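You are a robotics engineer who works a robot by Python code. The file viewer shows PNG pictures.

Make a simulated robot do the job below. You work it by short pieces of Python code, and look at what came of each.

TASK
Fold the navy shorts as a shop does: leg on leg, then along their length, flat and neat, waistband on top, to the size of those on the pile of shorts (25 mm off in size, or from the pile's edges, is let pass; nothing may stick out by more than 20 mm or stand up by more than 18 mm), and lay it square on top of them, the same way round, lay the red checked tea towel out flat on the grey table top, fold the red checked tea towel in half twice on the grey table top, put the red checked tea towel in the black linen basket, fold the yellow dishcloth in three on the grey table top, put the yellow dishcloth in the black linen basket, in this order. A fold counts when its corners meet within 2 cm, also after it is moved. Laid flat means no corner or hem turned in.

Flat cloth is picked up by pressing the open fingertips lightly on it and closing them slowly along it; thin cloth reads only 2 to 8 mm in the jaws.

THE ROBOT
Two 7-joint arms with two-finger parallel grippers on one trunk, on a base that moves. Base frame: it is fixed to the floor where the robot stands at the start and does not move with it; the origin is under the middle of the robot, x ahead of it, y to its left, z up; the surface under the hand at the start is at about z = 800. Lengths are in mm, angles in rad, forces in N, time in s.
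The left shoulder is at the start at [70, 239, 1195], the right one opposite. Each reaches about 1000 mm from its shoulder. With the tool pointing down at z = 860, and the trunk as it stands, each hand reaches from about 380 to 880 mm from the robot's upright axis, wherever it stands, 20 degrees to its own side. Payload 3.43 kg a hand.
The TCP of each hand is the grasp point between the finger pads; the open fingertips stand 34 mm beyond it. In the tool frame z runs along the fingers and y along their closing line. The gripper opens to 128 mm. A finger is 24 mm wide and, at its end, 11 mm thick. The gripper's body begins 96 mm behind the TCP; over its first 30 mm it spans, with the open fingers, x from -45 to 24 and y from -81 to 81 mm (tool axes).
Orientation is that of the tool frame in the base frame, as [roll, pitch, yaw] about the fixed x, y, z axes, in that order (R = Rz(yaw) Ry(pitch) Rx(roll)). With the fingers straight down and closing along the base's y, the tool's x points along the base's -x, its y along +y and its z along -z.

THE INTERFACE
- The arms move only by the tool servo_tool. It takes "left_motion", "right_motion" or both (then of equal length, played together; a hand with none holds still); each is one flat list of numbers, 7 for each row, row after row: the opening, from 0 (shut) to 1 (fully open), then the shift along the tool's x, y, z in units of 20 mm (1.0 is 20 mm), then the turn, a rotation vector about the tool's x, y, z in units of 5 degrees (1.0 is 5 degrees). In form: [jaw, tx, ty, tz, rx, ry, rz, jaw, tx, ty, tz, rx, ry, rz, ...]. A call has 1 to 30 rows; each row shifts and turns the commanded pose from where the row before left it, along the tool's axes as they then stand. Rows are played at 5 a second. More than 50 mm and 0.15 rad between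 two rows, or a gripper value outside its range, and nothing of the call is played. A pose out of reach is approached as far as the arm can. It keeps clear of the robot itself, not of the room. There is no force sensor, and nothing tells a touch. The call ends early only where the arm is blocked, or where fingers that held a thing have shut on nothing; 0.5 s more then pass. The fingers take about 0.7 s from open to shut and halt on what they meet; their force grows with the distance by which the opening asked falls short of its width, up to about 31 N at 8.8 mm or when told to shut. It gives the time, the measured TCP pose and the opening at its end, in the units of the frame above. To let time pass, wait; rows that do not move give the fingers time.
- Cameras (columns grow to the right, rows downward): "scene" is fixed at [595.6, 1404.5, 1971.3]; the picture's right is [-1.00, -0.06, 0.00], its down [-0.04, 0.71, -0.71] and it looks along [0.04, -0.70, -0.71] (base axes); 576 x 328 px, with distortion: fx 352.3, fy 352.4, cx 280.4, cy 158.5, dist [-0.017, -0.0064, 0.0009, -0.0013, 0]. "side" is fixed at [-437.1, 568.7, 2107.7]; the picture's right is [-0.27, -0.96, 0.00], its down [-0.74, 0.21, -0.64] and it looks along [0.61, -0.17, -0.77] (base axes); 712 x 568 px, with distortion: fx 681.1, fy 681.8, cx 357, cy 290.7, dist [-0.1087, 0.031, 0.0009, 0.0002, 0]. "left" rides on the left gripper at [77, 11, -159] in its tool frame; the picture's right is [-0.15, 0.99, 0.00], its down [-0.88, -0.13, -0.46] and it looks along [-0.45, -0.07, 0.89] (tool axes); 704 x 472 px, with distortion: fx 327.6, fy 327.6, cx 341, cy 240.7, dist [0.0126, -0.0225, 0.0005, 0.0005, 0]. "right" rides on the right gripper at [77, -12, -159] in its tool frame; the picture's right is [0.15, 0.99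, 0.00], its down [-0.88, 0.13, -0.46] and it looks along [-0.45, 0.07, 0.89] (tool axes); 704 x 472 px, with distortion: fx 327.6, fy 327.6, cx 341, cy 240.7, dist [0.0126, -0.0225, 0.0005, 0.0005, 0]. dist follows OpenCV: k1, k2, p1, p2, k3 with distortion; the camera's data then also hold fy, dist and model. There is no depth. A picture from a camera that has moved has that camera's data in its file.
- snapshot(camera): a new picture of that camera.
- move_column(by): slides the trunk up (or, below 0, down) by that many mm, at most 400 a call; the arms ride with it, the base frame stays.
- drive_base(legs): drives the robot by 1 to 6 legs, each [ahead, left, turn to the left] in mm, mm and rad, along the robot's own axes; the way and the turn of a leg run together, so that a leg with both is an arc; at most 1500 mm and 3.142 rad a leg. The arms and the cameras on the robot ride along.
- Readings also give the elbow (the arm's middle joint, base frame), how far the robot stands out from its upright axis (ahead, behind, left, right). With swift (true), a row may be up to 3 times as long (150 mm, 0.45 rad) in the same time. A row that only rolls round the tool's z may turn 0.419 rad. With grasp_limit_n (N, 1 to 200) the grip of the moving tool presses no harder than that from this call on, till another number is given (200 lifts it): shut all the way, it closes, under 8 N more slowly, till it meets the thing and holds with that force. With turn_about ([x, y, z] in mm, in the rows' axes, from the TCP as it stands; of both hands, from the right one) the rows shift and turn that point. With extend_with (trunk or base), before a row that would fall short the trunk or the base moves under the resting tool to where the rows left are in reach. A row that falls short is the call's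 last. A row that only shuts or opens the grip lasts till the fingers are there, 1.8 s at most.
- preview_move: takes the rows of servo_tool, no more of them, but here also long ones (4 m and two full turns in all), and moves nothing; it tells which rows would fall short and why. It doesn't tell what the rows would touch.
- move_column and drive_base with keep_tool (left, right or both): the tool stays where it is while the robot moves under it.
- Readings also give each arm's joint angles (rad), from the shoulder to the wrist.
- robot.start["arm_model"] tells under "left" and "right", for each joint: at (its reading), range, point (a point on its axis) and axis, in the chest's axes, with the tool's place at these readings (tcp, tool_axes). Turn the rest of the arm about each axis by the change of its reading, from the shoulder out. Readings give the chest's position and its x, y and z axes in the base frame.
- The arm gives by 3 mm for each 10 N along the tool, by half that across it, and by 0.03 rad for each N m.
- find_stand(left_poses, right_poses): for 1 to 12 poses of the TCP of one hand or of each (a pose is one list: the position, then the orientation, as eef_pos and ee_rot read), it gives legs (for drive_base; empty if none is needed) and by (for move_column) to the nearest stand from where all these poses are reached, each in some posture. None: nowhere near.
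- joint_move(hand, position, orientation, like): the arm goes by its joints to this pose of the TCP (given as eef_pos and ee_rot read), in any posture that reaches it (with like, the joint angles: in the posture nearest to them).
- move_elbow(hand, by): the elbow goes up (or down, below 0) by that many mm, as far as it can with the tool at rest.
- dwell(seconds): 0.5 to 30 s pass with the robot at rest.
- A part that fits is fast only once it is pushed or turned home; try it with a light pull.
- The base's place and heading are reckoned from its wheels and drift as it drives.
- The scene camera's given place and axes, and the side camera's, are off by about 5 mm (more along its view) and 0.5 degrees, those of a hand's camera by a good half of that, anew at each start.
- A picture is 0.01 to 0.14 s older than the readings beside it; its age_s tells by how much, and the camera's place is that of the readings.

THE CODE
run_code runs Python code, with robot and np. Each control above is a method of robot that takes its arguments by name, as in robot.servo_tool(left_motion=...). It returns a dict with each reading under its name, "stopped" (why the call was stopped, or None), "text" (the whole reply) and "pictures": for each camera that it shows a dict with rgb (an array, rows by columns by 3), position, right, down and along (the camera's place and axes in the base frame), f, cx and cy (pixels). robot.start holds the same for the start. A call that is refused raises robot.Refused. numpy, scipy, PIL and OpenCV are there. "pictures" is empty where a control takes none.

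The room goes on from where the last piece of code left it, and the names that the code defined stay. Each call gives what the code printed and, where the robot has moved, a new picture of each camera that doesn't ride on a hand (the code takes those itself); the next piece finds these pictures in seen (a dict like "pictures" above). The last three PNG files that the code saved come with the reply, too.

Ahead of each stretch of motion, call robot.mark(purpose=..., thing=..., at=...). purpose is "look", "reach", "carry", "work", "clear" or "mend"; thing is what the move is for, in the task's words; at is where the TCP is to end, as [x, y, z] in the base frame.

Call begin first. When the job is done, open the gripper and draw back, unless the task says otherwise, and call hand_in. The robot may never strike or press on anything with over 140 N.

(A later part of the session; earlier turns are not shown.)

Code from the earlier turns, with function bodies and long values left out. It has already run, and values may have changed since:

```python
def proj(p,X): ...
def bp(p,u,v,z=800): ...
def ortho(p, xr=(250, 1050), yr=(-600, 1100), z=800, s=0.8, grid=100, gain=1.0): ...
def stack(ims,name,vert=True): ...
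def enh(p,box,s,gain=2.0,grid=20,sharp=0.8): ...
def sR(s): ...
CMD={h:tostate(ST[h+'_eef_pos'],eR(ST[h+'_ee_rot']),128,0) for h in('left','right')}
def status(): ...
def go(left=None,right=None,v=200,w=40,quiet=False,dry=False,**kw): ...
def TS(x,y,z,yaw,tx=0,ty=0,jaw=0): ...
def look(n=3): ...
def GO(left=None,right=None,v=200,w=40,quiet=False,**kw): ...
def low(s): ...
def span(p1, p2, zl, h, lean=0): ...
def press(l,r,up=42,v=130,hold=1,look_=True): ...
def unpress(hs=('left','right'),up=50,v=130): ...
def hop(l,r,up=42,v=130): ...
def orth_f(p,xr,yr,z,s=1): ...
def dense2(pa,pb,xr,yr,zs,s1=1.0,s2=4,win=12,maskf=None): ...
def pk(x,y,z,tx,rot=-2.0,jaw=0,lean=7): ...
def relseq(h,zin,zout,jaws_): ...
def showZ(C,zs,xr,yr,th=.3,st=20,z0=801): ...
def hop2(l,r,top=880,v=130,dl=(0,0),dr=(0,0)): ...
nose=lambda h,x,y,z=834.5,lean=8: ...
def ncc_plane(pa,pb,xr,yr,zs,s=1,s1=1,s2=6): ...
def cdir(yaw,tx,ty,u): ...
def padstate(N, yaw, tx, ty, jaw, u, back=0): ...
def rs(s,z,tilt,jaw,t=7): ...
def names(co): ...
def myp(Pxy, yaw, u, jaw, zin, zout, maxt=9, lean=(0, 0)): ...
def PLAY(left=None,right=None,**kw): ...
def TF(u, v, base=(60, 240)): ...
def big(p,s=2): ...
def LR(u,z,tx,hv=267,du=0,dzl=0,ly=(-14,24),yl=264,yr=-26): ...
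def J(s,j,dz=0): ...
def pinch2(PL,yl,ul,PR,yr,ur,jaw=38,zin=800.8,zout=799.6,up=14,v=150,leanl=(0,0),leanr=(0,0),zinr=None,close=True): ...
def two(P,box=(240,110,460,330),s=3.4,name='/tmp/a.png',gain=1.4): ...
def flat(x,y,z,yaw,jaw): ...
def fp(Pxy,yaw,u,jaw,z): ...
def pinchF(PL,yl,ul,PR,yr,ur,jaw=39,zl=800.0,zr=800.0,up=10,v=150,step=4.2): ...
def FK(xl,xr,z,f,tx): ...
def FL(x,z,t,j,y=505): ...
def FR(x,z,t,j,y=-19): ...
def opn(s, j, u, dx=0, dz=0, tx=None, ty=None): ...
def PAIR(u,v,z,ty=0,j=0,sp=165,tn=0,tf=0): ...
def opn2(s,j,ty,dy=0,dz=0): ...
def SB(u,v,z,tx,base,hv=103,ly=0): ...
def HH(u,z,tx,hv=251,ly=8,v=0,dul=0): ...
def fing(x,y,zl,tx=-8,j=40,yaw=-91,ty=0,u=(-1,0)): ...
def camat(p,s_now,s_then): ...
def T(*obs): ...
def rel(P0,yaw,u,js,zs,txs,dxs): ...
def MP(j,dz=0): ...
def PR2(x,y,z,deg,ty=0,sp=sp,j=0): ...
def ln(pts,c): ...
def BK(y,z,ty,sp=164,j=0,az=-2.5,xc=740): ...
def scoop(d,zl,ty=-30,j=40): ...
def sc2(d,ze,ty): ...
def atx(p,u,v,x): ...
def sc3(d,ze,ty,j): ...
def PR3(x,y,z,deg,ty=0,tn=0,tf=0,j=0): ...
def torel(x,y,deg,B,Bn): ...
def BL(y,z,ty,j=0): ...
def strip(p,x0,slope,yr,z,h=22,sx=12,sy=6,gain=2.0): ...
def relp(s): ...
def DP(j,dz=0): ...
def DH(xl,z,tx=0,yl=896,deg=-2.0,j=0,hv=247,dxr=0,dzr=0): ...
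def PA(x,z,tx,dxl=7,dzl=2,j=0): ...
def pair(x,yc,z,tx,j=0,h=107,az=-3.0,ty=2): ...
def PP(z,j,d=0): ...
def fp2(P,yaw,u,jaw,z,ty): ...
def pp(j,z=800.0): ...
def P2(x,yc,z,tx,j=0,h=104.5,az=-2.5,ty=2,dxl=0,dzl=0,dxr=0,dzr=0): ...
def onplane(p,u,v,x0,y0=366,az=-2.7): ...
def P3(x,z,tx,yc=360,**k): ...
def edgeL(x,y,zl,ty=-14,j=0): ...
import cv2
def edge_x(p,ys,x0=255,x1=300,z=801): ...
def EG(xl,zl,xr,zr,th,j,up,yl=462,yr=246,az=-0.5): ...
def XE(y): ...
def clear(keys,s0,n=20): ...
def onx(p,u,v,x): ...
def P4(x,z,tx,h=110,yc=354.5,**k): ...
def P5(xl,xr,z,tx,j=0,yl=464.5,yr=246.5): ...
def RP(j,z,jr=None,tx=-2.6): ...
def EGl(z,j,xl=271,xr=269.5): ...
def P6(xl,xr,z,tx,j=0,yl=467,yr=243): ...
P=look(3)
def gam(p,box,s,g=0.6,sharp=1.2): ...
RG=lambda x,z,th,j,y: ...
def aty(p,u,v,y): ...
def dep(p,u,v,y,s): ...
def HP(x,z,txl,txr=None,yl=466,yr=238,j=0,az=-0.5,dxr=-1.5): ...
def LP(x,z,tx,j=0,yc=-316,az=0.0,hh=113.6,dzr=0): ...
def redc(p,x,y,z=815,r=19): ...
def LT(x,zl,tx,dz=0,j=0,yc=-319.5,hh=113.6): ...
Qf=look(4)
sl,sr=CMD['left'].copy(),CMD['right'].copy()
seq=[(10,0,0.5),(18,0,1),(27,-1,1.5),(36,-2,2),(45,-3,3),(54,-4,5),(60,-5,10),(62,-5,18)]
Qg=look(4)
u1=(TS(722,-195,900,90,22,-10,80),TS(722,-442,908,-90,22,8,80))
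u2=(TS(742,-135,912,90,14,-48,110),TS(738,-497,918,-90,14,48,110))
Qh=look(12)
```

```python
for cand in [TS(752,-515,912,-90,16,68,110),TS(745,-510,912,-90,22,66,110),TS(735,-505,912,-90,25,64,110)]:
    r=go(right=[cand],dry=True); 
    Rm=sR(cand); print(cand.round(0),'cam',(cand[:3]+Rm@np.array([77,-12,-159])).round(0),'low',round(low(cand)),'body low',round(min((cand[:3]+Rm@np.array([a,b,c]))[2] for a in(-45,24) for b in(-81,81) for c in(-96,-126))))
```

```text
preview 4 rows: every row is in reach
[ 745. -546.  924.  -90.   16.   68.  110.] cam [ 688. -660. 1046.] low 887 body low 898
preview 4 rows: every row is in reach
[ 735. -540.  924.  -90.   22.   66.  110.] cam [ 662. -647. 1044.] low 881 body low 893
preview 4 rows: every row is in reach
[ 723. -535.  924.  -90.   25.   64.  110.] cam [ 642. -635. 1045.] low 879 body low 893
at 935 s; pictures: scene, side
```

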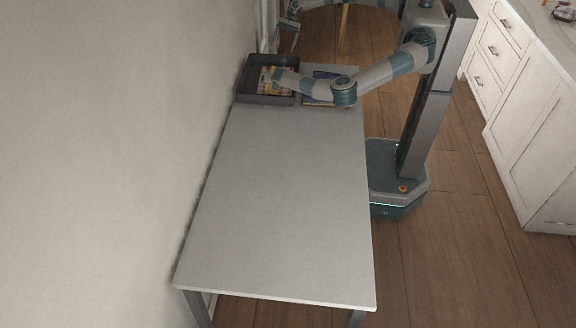

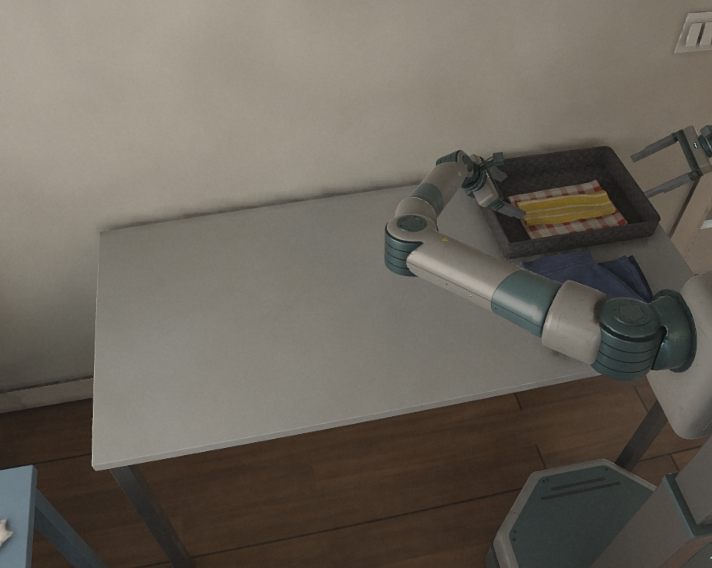

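```python
cand=TS(742,-530,926,-90,14,72,110); Rm=sR(cand)
print('cam',(cand[:3]+Rm@np.array([77,-12,-159])).round(0),'low',round(low(cand)))
robot.mark(purpose="look",thing="yellow dishcloth (hidden corners at its right end)",at=[float(v) for v in cand[:3]])
GO(right=[cand],v=100,w=35,quiet=True)
status()
Qi=look(12)
uv=proj(Qi['right'],np.array([[800,-448,830],[710,-445,830.]]));print(uv)
u0,v0=int(uv[1,0])-15,int(uv[:,1].mean())-28
stack([big(Qi['right'],1.3),enh(Qi['right'],(u0,v0,u0+120,v0+55),12,gain=2.0,grid=10)],'/tmp/a.png')
```

```text
cam [ 685. -686. 1052.] low 902
left meas [ 734.6 -108.9  934.2   90.1   14.   -48.   110.5] err [-0.1  1.1  0.3  0.1 -0.  -0. ] q [ 1.38  0.77 -1.6   1.41 -0.98  0.73 -1.25] elb [404.0, 250.0, 1156.0]
right meas [ 735.9 -561.   936.   -89.9   14.2   72.1  108.7] err [0.1 1.  0.3 0.1 0.2 0.1] q [ 1.15  0.72 -1.29  0.8  -0.47  1.3  -1.93] elb [360.0, -761.0, 1088.0]
t 937.4 chest [-3.2, -250.0, 1219.8] base [-9.5, -246.3, -0.038]
[[357.7  235.5 ]
 [271.45 217.97]]
at 937 s; pictures: scene, side, a.png
```

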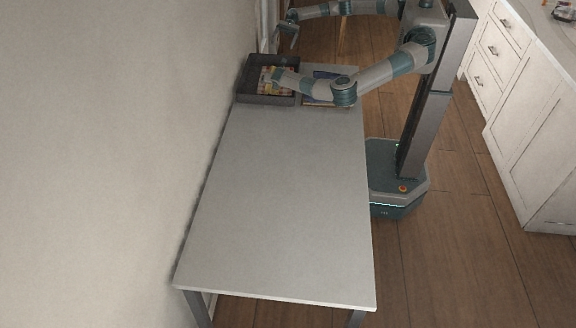

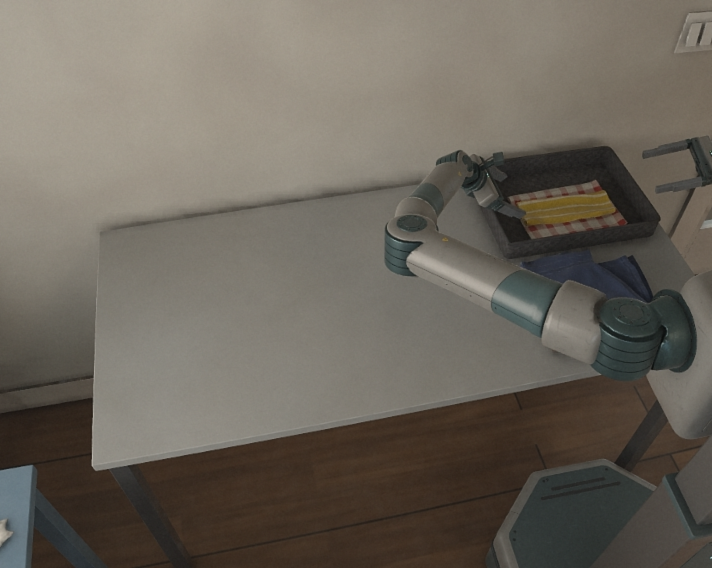

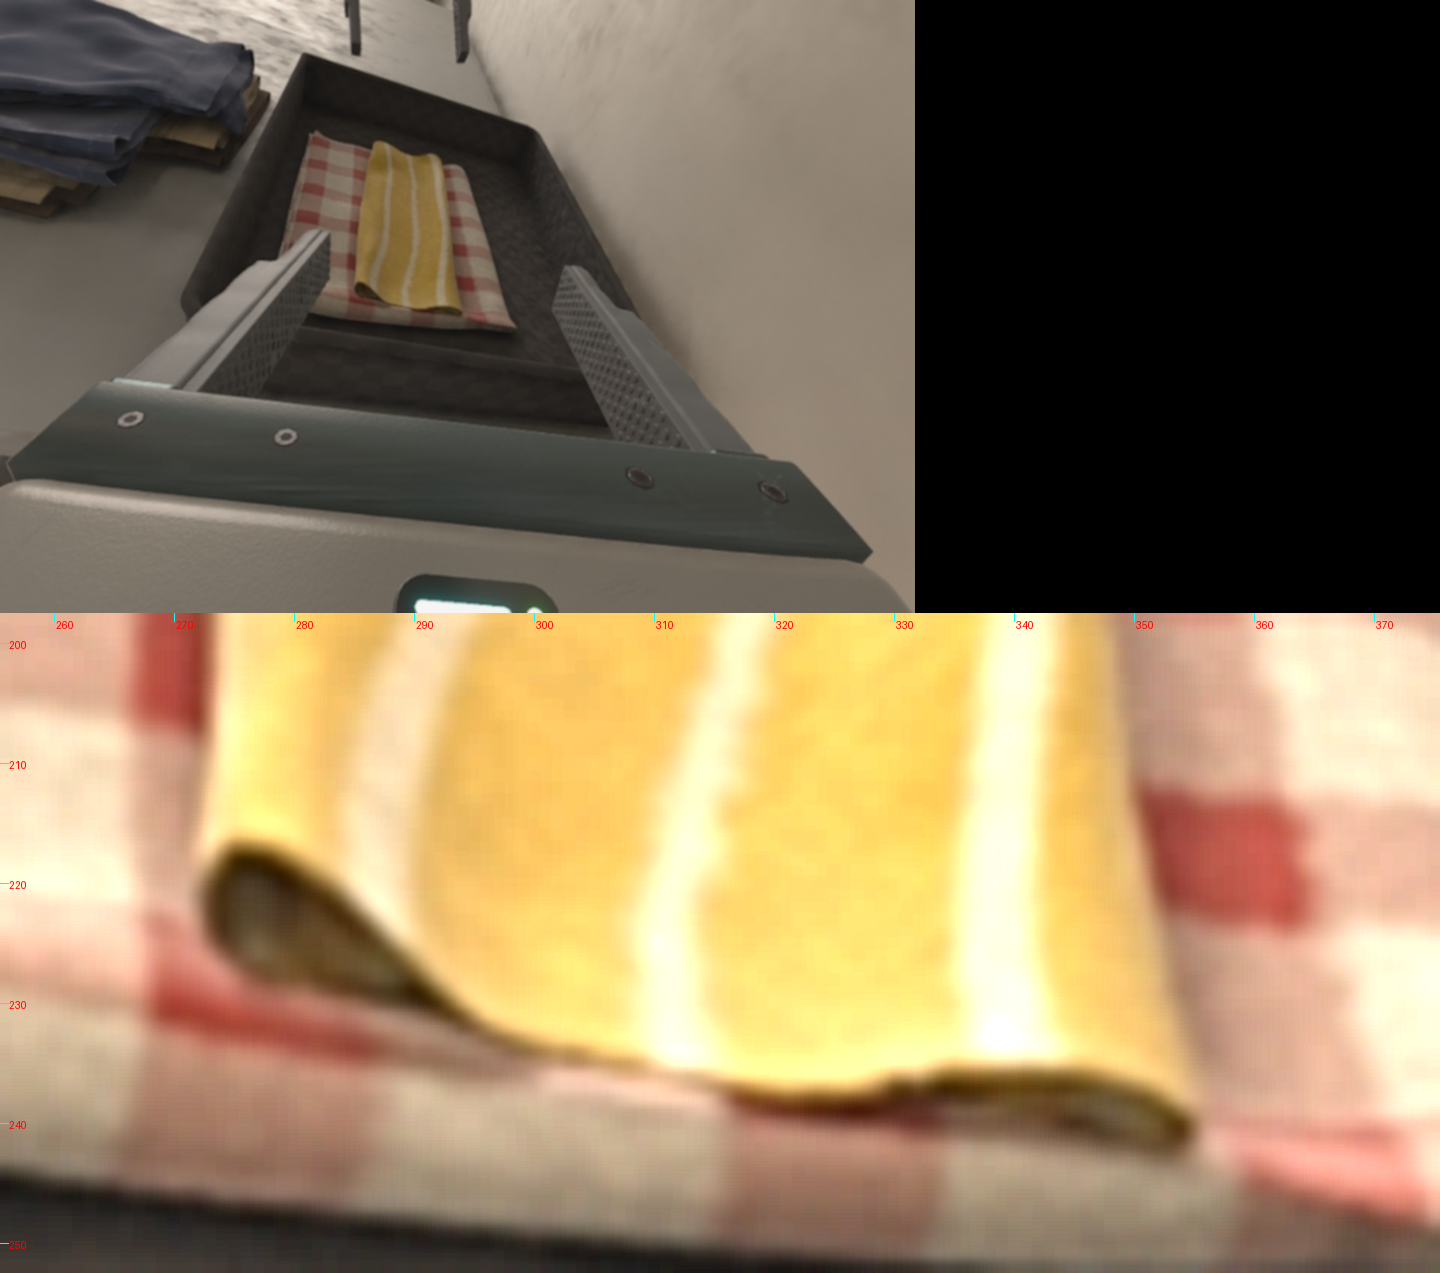

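```python
pl=Qh['left']
print('R crest',T((Qh['right'],371,211.5),(Qi['right'],355,240.5)))
print('R stripe3 end',T((Qh['right'],356,207.5),(Qi['right'],339,234.8)))
print('R B top',T((Qh['right'],286,188.5),(Qi['right'],276,216.3)))
for z in(812,814): print('L base corner',bp(pl,317,221,z).round(1))
for z in(818,822,826): print('L crest',bp(pl,309.5,210,z).round(1),'stripe3',bp(pl,322,207.5,z).round(1))
# left lip end as seen from above while it was still held
for z in(818,822,826):
    uv=proj(Qf['left'],np.array([806,-179.,816])); print('from above',bp(Qf['left'],*uv,z).round(1))
print(bp(pl,396,203,822).round(1),bp(pl,392,205,816).round(1))
stack([gam(Qi['right'],(322,228,362,248),30,0.55),gam(Qi['right'],(268,212,308,238),30,0.55)],'/tmp/a.png')
```

```text
R crest (array([ 799.9, -448.6,  822.8]), [0.3, 0.3])
R stripe3 end (array([ 781. , -449.4,  828. ]), [1.1, 1.1])
R B top (array([ 714. , -442.1,  830.6]), [0.2, 0.2])
L base corner [ 799.9 -179.6  812. ]
L base corner [ 799.1 -178.6  814. ]
L crest [ 805.7 -189.8  818. ] stripe3 [ 792.4 -190.4  818. ]
L crest [ 803.9 -187.8  822. ] stripe3 [ 790.7 -188.4  822. ]
L crest [ 802.1 -185.7  826. ] stripe3 [ 789.1 -186.3  826. ]
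from above [ 804.1 -180.1  818. ]
from above [ 800.4 -182.3  822. ]
from above [ 796.7 -184.5  826. ]
[ 719.5 -181.4  822. ] [ 724.1 -183.   816. ]
at 937 s; pictures: a.png
```

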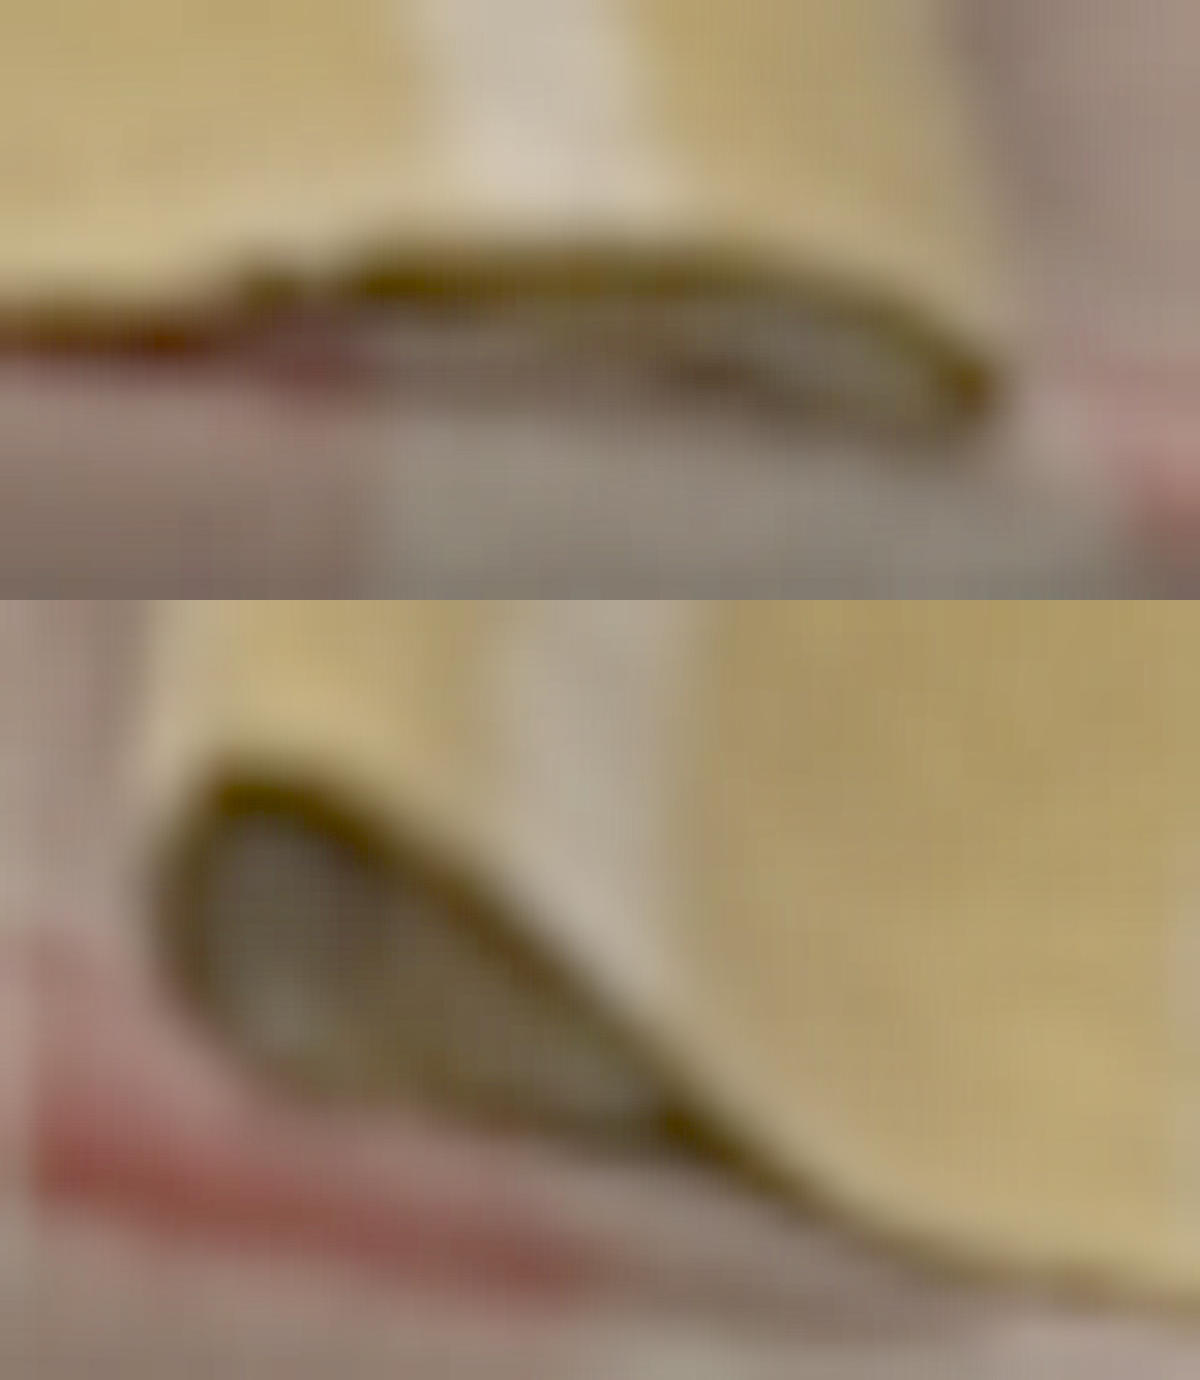

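```python
f1=(TS(690,-100,965,90,13,-40,127),TS(690,-540,975,-90,13,52,127))
f2=(TS(570,-20,1020,90,10,-28,128),TS(570,-560,1020,-90,10,28,128))
robot.mark(purpose="clear",thing="yellow dishcloth",at=[float(v) for v in f2[0][:3]])
GO(left=[f1[0],f2[0]],right=[f1[1],f2[1]],v=170,w=40,quiet=True)
status()
Qz=look(6)
stack([big(Qz['left'],1.25),big(Qz['right'],1.25)],'/tmp/a.png',vert=False)
stack([enh(Qz['side'],(455,130,700,370),4,gain=1.6,grid=0),enh(Qz['scene'],(225,35,375,125),5,gain=1.4,grid=0)],'/tmp/b.png',vert=False)
```

```text
left meas [ 565.    -2.9 1049.9   89.9    9.8  -28.2  127.4] err [ 0.7  1.2  0.4 -0.1 -0.2 -0.2] q [ 1.86  1.13 -1.83  2.02 -1.28  1.03 -0.72] elb [289.0, 353.0, 1271.0]
right meas [ 565.  -575.3 1049.5  -89.8   10.    28.2  126.7] err [ 0.7  0.6 -0.   0.2 -0.   0.2] q [ 1.76  1.15 -1.72  1.88 -1.21  1.13 -0.95] elb [241.0, -876.0, 1254.0]
t 939.5 chest [-4.6, -249.8, 1219.4] base [-9.5, -246.3, -0.038]
at 939 s; pictures: scene, side, a.png, b.png
```

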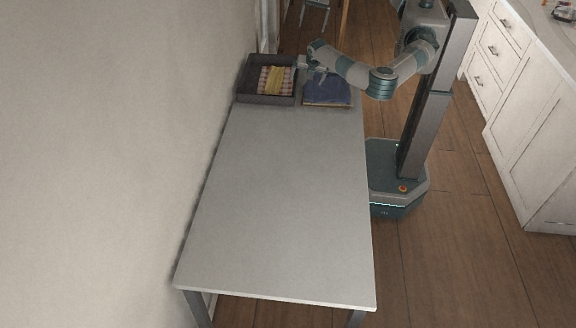

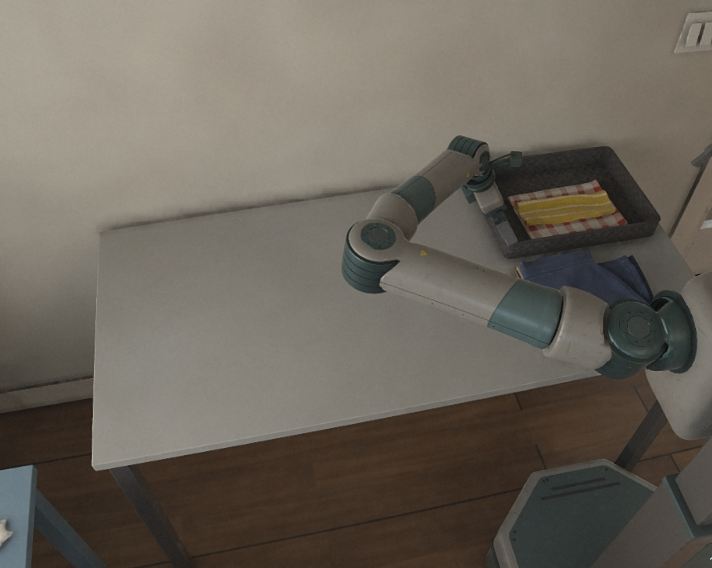

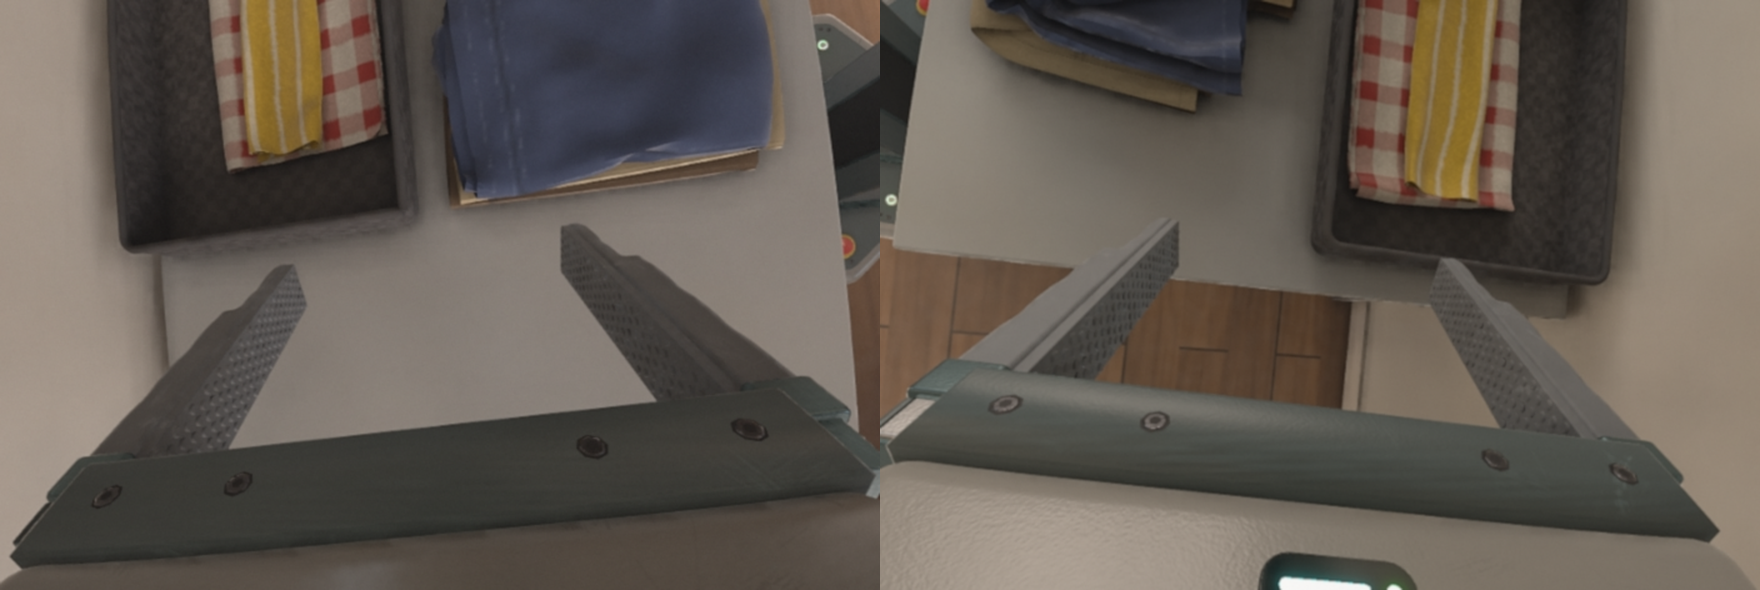

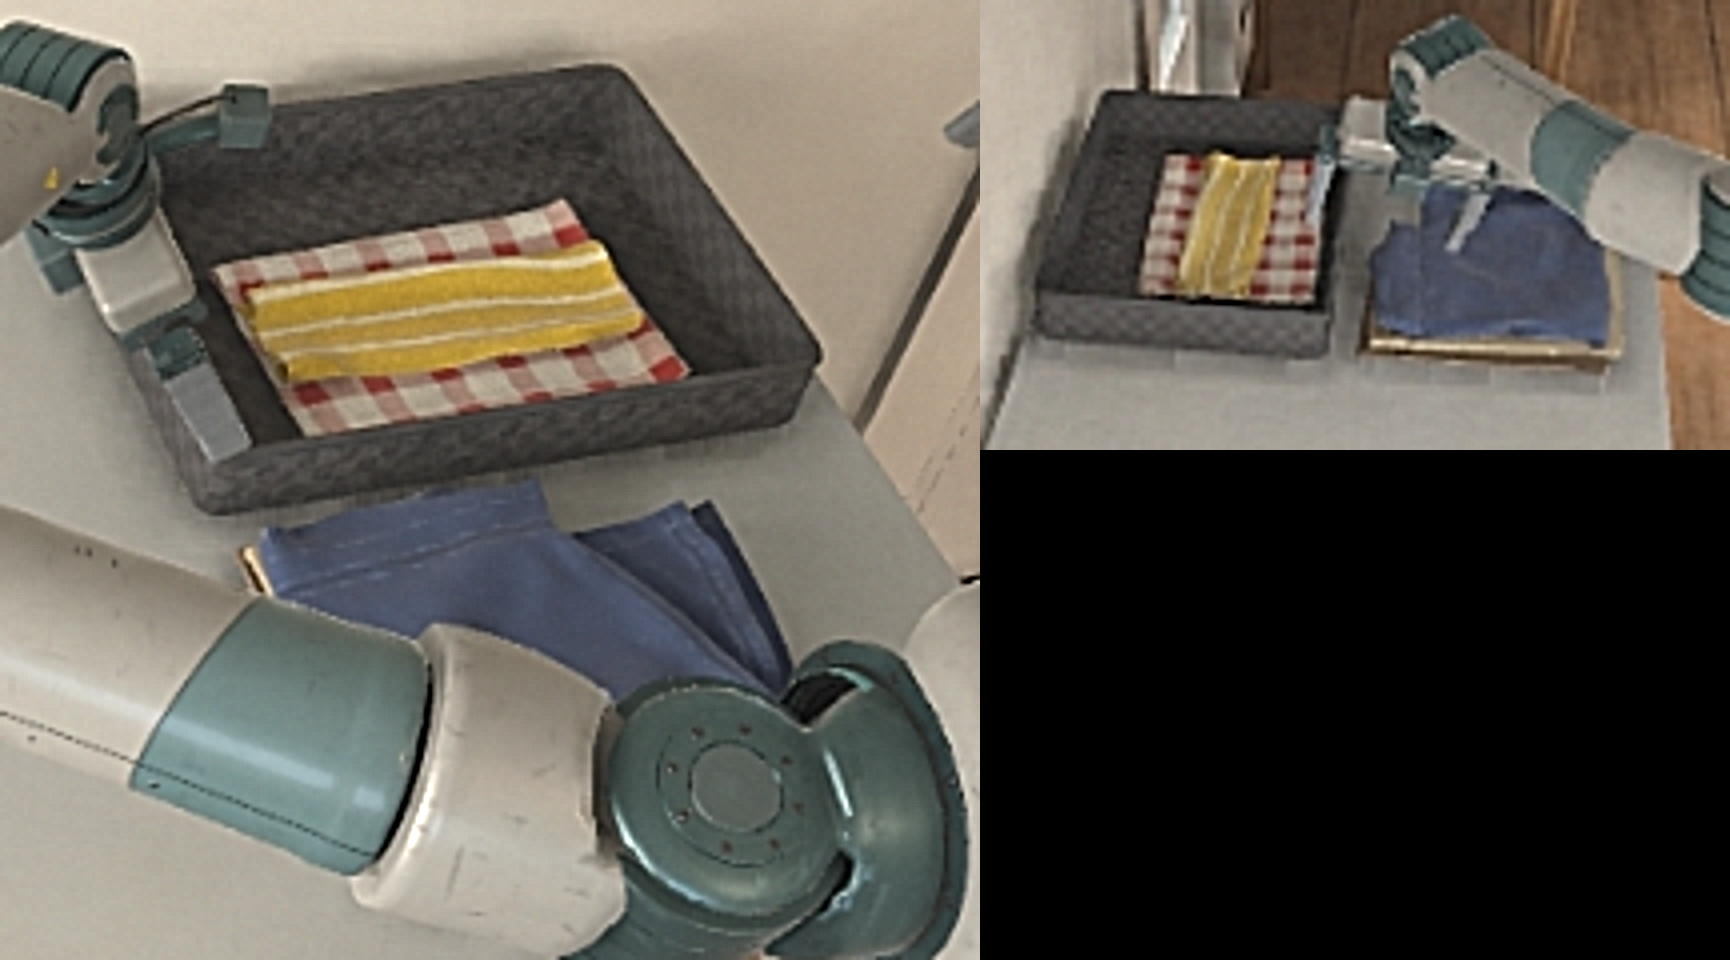

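```python
a=P['side']['rgb'].astype(np.float32).mean(2);b=Qz['side']['rgb'].astype(np.float32).mean(2)
for name,(x0,y0,x1,y1) in {'shorts far edge':(570,246,640,275),'basket right rim':(600,140,665,178),'basket near corner':(630,205,668,245)}.items():
    t=a[y0:y1,x0:x1];r=cv2.matchTemplate(b[y0-4:y1+4,x0-4:x1+4],t,cv2.TM_CCOEFF_NORMED)
    i=np.unravel_index(r.argmax(),r.shape);print(name,'shift px',i[1]-4,i[0]-4,round(float(r.max()),3))
```

```text
shorts far edge shift px 0 0 0.976
basket right rim shift px 0 0 0.998
basket near corner shift px 0 0 0.997
at 939 s; pictures: none, as the robot has not moved
```

Request:
hand_in()

```text
Handed in.
```

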